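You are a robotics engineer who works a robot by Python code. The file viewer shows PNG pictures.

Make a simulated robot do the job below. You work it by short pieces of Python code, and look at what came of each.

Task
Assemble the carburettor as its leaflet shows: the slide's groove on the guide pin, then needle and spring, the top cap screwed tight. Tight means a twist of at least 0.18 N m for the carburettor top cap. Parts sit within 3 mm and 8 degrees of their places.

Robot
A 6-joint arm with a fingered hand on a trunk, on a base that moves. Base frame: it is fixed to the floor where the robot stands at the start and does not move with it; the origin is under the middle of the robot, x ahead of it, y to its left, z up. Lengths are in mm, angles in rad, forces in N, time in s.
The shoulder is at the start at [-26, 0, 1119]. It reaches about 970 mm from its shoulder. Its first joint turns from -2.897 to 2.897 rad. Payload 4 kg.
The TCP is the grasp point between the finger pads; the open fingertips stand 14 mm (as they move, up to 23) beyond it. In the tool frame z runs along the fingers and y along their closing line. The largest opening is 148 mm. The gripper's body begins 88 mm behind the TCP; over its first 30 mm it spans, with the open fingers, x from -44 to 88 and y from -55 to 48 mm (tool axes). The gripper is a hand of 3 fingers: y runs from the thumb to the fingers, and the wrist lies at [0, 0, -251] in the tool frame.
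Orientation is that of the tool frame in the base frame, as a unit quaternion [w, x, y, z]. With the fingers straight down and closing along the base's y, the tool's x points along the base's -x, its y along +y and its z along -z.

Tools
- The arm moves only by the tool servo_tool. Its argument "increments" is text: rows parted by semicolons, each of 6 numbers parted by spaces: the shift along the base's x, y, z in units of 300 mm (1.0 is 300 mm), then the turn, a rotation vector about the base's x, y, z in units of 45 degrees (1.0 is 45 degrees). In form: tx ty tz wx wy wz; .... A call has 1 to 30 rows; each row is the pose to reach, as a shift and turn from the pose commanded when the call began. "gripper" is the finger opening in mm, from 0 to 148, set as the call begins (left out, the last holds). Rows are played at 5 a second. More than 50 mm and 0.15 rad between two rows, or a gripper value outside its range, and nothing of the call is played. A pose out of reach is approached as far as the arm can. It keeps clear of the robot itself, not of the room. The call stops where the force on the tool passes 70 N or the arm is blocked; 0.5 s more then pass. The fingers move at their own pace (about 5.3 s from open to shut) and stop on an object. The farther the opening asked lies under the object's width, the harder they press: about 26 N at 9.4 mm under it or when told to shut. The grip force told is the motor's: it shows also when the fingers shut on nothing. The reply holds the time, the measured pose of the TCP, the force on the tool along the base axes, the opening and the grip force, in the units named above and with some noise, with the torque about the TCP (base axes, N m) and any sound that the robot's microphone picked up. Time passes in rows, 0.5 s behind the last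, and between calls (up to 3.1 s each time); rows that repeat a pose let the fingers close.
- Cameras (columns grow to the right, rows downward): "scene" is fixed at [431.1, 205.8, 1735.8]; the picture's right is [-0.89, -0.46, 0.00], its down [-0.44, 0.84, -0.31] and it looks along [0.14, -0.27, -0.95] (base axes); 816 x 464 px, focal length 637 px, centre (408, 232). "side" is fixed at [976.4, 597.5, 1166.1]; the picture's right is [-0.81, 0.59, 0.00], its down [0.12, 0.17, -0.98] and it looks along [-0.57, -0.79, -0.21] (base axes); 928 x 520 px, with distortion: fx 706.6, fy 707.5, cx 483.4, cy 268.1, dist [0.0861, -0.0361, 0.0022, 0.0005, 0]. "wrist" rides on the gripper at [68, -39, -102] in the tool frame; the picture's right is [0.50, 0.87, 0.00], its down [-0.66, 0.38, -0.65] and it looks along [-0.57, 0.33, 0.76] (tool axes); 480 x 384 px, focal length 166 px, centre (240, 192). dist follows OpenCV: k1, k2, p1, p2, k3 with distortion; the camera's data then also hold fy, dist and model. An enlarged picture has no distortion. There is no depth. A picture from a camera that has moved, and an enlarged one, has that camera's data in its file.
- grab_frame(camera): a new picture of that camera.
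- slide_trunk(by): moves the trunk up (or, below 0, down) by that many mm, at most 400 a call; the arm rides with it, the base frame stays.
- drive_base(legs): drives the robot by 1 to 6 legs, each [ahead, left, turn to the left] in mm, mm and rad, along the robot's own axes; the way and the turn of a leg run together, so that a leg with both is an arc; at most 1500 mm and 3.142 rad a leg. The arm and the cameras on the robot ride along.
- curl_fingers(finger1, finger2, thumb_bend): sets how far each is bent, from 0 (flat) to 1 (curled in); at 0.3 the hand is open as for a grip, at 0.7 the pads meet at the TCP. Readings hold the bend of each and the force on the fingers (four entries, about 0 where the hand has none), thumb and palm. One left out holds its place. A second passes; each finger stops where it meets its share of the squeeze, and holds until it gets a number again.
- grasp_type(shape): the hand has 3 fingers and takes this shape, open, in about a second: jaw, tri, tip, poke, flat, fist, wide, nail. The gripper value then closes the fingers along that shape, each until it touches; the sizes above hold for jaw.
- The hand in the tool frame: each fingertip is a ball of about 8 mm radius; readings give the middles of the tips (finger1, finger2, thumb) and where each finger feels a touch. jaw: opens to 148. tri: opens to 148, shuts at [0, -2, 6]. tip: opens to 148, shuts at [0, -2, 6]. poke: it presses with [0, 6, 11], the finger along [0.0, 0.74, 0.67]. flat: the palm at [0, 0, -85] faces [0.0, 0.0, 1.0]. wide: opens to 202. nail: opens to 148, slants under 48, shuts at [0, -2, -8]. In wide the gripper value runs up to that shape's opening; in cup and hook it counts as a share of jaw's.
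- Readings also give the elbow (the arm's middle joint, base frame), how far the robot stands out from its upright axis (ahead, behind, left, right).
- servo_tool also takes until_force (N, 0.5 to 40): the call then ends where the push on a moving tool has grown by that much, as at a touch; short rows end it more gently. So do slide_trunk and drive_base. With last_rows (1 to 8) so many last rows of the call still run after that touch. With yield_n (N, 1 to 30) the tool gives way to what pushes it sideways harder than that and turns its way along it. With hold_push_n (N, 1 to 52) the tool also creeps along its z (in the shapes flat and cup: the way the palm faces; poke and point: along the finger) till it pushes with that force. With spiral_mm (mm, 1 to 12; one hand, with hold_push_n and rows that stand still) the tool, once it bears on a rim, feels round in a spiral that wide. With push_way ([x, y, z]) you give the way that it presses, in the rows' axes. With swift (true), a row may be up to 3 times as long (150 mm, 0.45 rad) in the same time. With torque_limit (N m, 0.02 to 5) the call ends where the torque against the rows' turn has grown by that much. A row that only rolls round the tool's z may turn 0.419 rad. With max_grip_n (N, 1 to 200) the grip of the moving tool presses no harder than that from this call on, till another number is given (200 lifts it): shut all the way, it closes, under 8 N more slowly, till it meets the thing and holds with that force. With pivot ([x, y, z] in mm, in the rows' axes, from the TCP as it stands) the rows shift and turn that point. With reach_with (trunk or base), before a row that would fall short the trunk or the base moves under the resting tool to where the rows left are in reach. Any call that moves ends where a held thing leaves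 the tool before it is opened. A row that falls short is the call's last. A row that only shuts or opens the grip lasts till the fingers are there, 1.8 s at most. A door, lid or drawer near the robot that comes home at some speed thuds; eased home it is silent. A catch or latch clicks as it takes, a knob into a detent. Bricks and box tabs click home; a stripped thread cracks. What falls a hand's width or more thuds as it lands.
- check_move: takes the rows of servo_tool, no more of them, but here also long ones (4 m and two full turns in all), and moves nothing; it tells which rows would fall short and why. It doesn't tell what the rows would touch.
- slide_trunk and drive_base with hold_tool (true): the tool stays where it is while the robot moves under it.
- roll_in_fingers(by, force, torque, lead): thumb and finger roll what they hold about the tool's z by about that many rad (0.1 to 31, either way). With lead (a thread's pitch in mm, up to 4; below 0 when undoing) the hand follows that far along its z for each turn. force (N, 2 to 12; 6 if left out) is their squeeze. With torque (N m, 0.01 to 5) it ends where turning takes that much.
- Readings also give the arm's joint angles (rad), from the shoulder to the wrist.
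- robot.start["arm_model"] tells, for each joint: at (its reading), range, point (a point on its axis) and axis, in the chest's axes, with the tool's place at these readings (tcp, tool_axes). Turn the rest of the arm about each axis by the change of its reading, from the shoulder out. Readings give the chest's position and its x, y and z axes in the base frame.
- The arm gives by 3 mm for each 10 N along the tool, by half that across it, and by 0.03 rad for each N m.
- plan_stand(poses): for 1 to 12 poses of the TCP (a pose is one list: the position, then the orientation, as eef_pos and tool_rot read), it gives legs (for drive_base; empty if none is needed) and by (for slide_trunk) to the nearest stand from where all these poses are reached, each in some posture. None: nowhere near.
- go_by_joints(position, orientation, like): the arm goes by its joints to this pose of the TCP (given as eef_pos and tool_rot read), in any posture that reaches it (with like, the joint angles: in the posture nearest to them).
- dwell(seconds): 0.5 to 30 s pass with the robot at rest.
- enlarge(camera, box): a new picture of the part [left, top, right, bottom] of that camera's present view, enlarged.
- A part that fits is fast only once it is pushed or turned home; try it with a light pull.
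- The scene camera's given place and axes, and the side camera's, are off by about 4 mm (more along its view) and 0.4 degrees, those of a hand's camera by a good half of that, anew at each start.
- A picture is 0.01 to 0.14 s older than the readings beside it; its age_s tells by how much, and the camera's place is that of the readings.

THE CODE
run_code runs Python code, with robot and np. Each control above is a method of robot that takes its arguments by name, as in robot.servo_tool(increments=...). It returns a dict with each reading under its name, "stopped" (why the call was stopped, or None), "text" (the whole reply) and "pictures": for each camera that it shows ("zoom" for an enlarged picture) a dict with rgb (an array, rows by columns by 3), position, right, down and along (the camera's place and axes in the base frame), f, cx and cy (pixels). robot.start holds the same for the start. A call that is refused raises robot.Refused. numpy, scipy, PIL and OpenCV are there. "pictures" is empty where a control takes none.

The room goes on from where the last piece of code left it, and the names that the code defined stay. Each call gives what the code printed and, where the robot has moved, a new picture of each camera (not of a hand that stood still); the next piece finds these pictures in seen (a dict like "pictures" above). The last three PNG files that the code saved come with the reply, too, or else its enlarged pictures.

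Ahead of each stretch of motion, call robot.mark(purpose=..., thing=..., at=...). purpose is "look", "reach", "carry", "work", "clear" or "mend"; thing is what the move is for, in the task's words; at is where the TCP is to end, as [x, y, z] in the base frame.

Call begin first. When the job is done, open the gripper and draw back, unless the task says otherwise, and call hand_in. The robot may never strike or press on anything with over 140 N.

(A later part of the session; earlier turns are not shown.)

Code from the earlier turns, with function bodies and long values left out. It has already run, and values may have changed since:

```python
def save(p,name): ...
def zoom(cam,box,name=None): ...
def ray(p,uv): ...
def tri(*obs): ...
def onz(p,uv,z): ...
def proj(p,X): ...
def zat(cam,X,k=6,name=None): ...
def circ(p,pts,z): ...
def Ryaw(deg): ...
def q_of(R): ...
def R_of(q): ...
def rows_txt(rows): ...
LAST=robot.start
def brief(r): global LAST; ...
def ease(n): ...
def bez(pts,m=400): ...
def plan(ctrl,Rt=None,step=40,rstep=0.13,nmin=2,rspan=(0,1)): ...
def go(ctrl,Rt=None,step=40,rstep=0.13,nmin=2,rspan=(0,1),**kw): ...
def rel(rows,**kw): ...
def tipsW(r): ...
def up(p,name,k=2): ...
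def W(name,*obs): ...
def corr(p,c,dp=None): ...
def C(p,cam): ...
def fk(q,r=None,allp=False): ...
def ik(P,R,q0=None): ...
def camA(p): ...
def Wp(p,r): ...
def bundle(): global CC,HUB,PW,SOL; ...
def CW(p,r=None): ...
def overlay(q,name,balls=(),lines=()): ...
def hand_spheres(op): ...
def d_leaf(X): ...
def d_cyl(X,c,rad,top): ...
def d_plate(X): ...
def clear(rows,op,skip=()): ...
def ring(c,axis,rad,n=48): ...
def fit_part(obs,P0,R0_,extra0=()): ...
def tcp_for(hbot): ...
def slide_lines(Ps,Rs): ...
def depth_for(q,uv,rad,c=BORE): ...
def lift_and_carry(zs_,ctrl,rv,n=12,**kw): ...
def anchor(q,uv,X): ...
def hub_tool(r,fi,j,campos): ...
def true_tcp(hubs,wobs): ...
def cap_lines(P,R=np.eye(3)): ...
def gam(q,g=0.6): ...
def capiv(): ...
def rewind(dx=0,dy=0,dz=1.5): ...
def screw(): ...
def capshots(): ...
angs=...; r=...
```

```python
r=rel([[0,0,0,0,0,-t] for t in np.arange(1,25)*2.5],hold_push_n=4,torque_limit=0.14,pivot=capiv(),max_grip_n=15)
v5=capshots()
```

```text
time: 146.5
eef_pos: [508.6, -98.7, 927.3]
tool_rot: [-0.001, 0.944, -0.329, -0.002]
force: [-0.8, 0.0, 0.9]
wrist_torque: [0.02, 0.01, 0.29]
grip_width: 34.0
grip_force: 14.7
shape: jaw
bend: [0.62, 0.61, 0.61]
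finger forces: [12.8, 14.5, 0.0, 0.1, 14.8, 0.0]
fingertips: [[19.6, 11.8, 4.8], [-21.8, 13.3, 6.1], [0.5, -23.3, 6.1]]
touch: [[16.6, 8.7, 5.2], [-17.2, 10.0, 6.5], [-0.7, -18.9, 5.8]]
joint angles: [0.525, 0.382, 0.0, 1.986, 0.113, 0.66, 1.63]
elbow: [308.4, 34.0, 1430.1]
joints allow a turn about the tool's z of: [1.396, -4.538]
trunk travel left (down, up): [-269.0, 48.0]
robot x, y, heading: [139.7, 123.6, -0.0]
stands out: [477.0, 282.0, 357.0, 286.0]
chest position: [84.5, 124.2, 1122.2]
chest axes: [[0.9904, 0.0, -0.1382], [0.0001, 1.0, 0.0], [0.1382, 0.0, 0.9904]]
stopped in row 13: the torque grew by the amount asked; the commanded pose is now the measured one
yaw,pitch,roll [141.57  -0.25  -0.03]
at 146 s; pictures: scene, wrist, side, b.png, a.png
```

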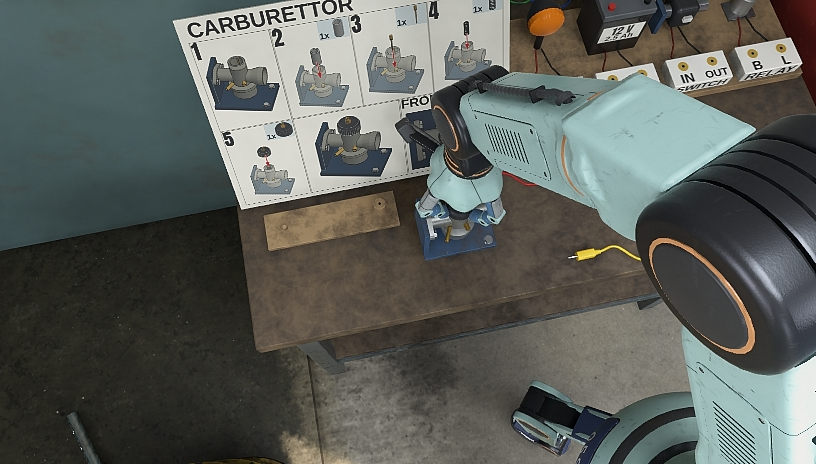

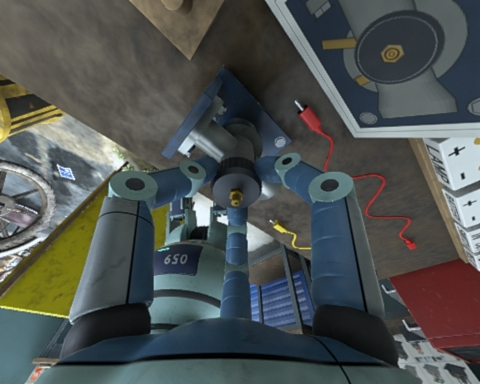

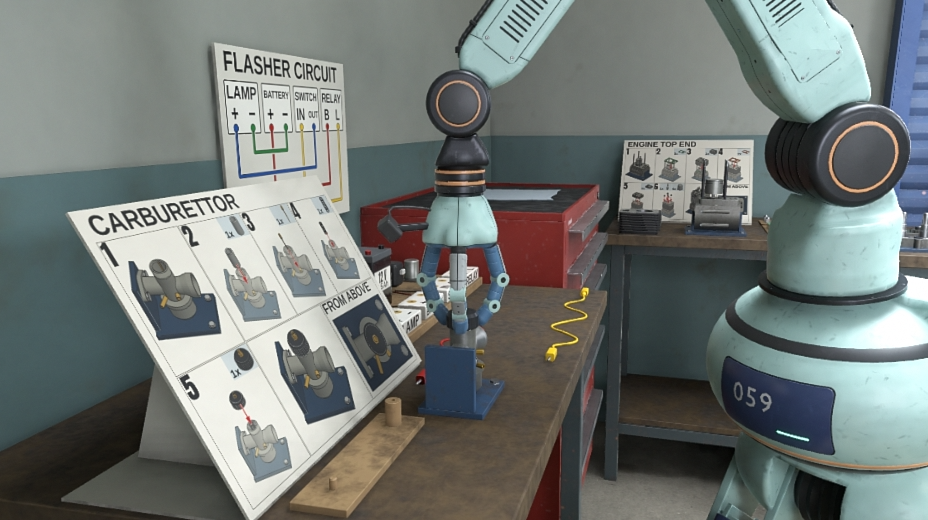

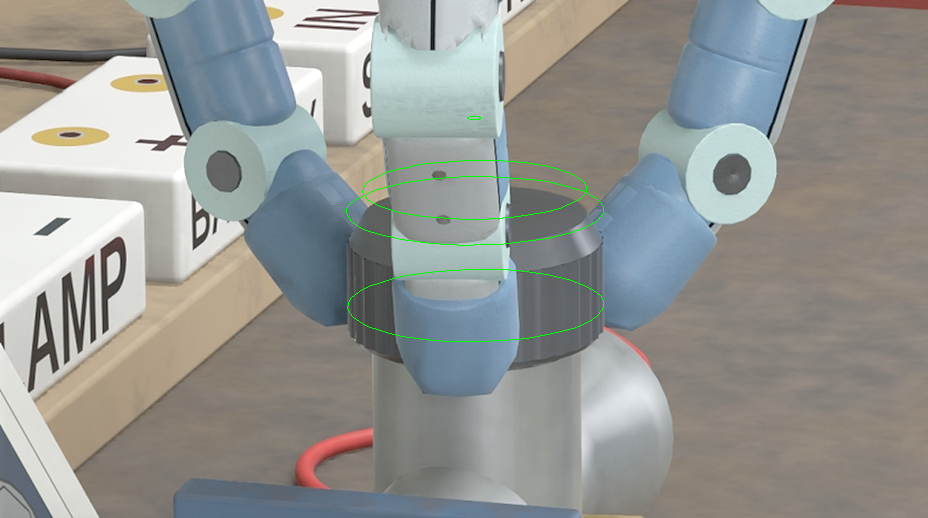

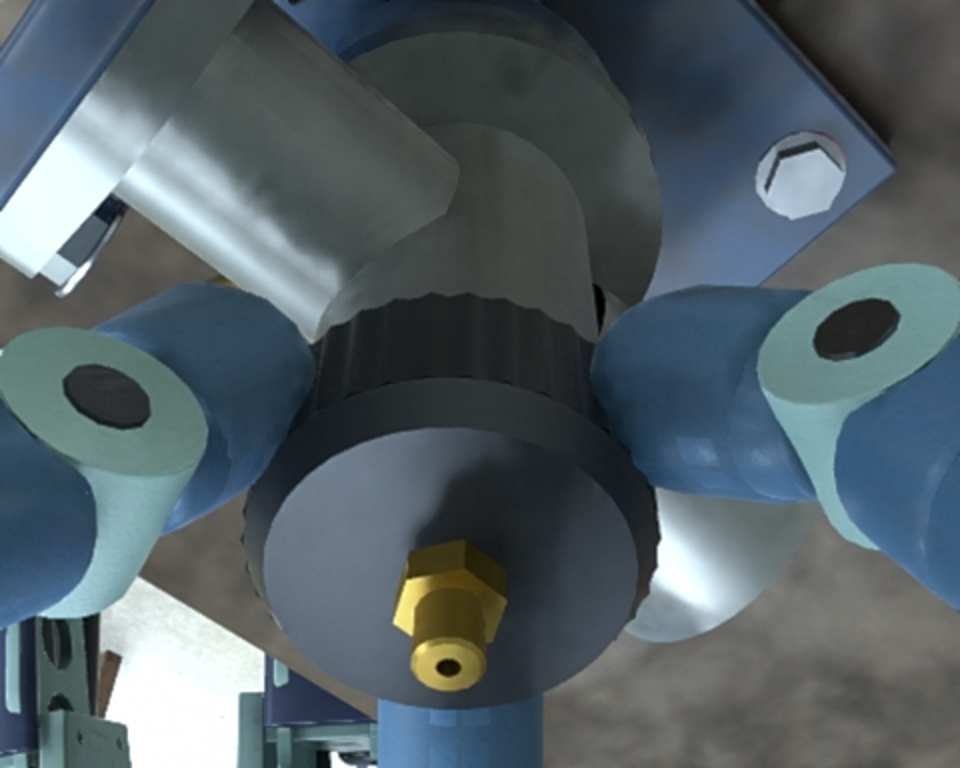

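```python
robot.mark(purpose='clear',thing='top cap',at=[430,-110,1060])
p0=np.array(LAST['eef_pos'])
rows=[[0]*6]+plan([p0+[0,0,100],[430,-110,1060]],None,step=28)
r=robot.servo_tool(increments=rows_txt(rows),gripper=64);brief(r)
e1=zat('side',[507,-98,905],6,'a.png');e2=zoom('scene',[240,150,560,290],'b.png')
```

```text
time: 150.0
eef_pos: [429.6, -108.9, 1059.1]
tool_rot: [0.0, 0.943, -0.332, -0.001]
force: [0.5, -0.9, -0.3]
wrist_torque: [0.01, -0.04, 0.01]
grip_width: 63.4
grip_force: 0.1
shape: jaw
bend: [0.53, 0.53, 0.53]
finger forces: [0.0, 0.0, 0.1, 0.0, 0.0, 0.0]
fingertips: [[33.7, 19.9, 6.5], [-33.8, 20.3, 5.6], [0.3, -39.9, 6.6]]
joint angles: [0.682, 0.037, 0.0, 2.056, 0.108, 0.944, 1.506]
elbow: [205.3, 89.6, 1485.8]
joints allow a turn about the tool's z of: [1.396, -4.538]
trunk travel left (down, up): [-269.0, 48.0]
robot x, y, heading: [139.7, 123.6, -0.0]
stands out: [398.0, 282.0, 357.0, 306.0]
chest position: [84.5, 124.2, 1122.3]
chest axes: [[0.9904, 0.0, -0.1382], [0.0, 1.0, 0.0], [0.1382, 0.0, 0.9904]]
yaw,pitch,roll [141.21  -0.11   0.04]
at 150 s; pictures: scene, wrist, side, a.png, b.png
```

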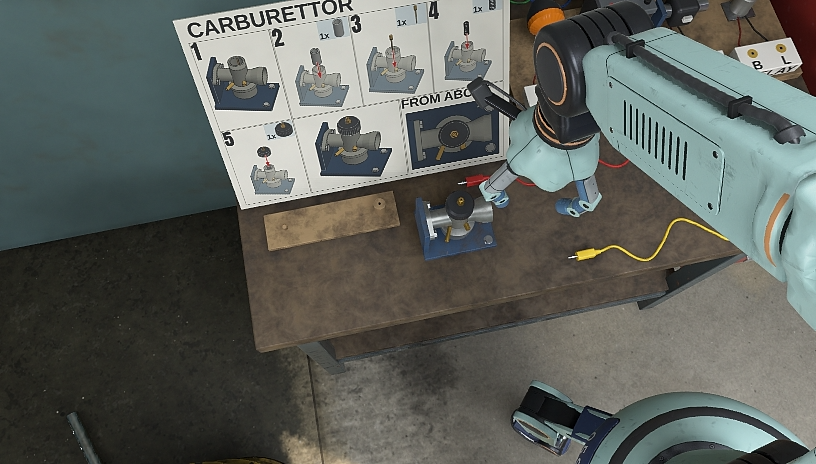

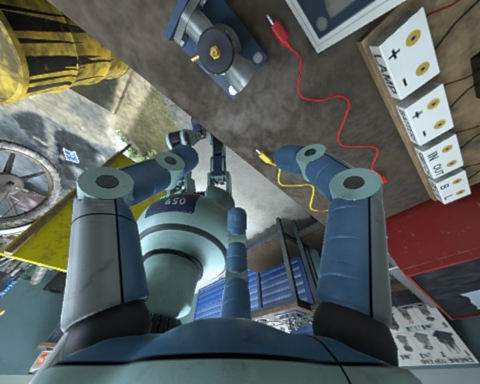

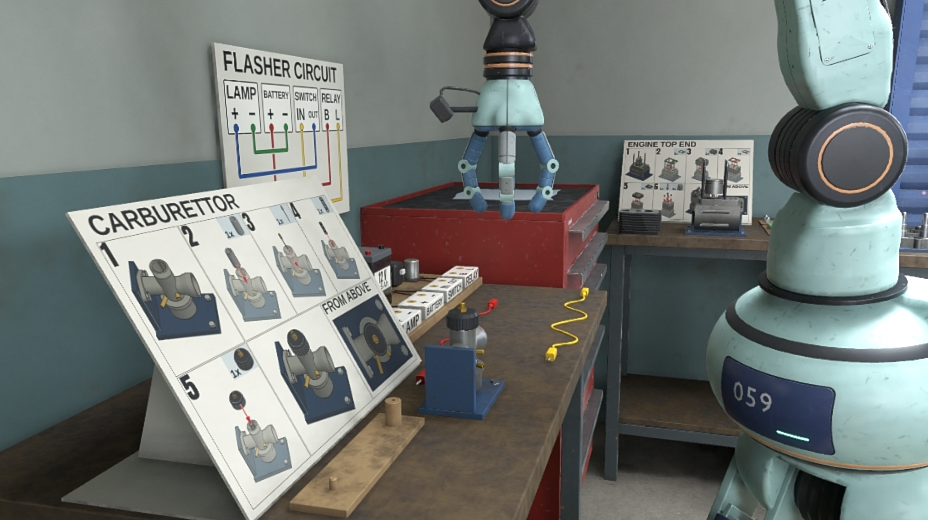

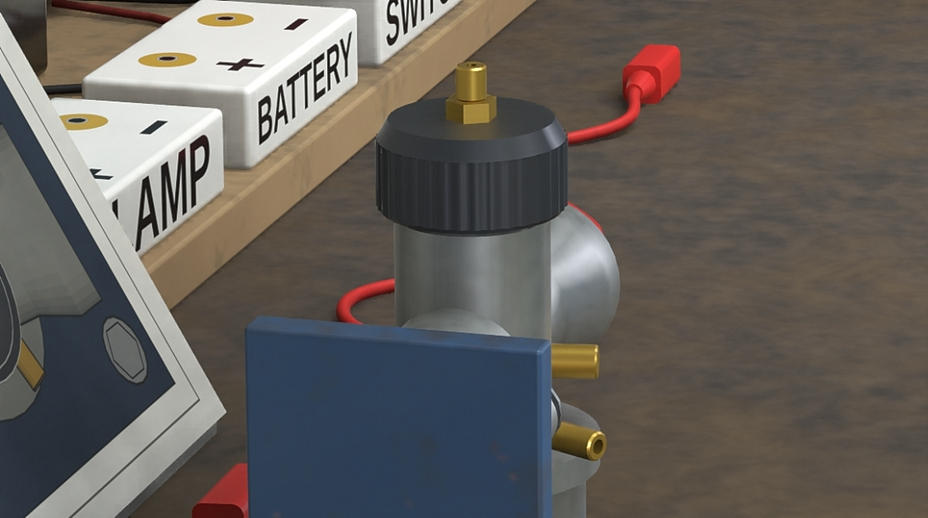

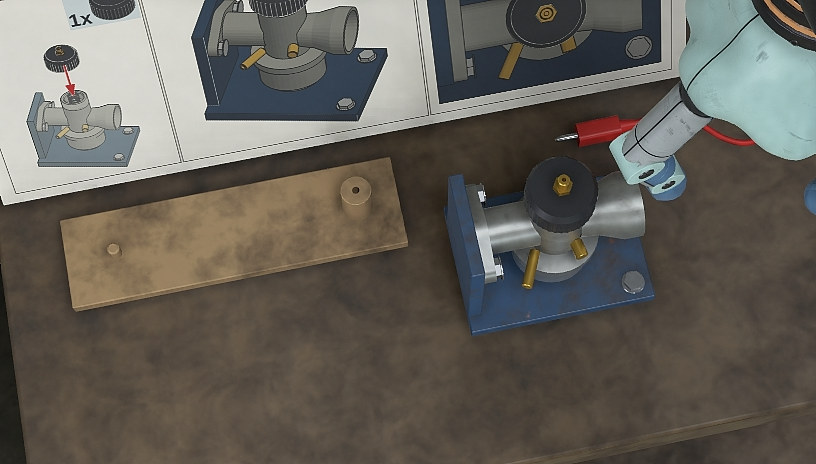

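Request:
hand_in()

```text
Handed in.
```

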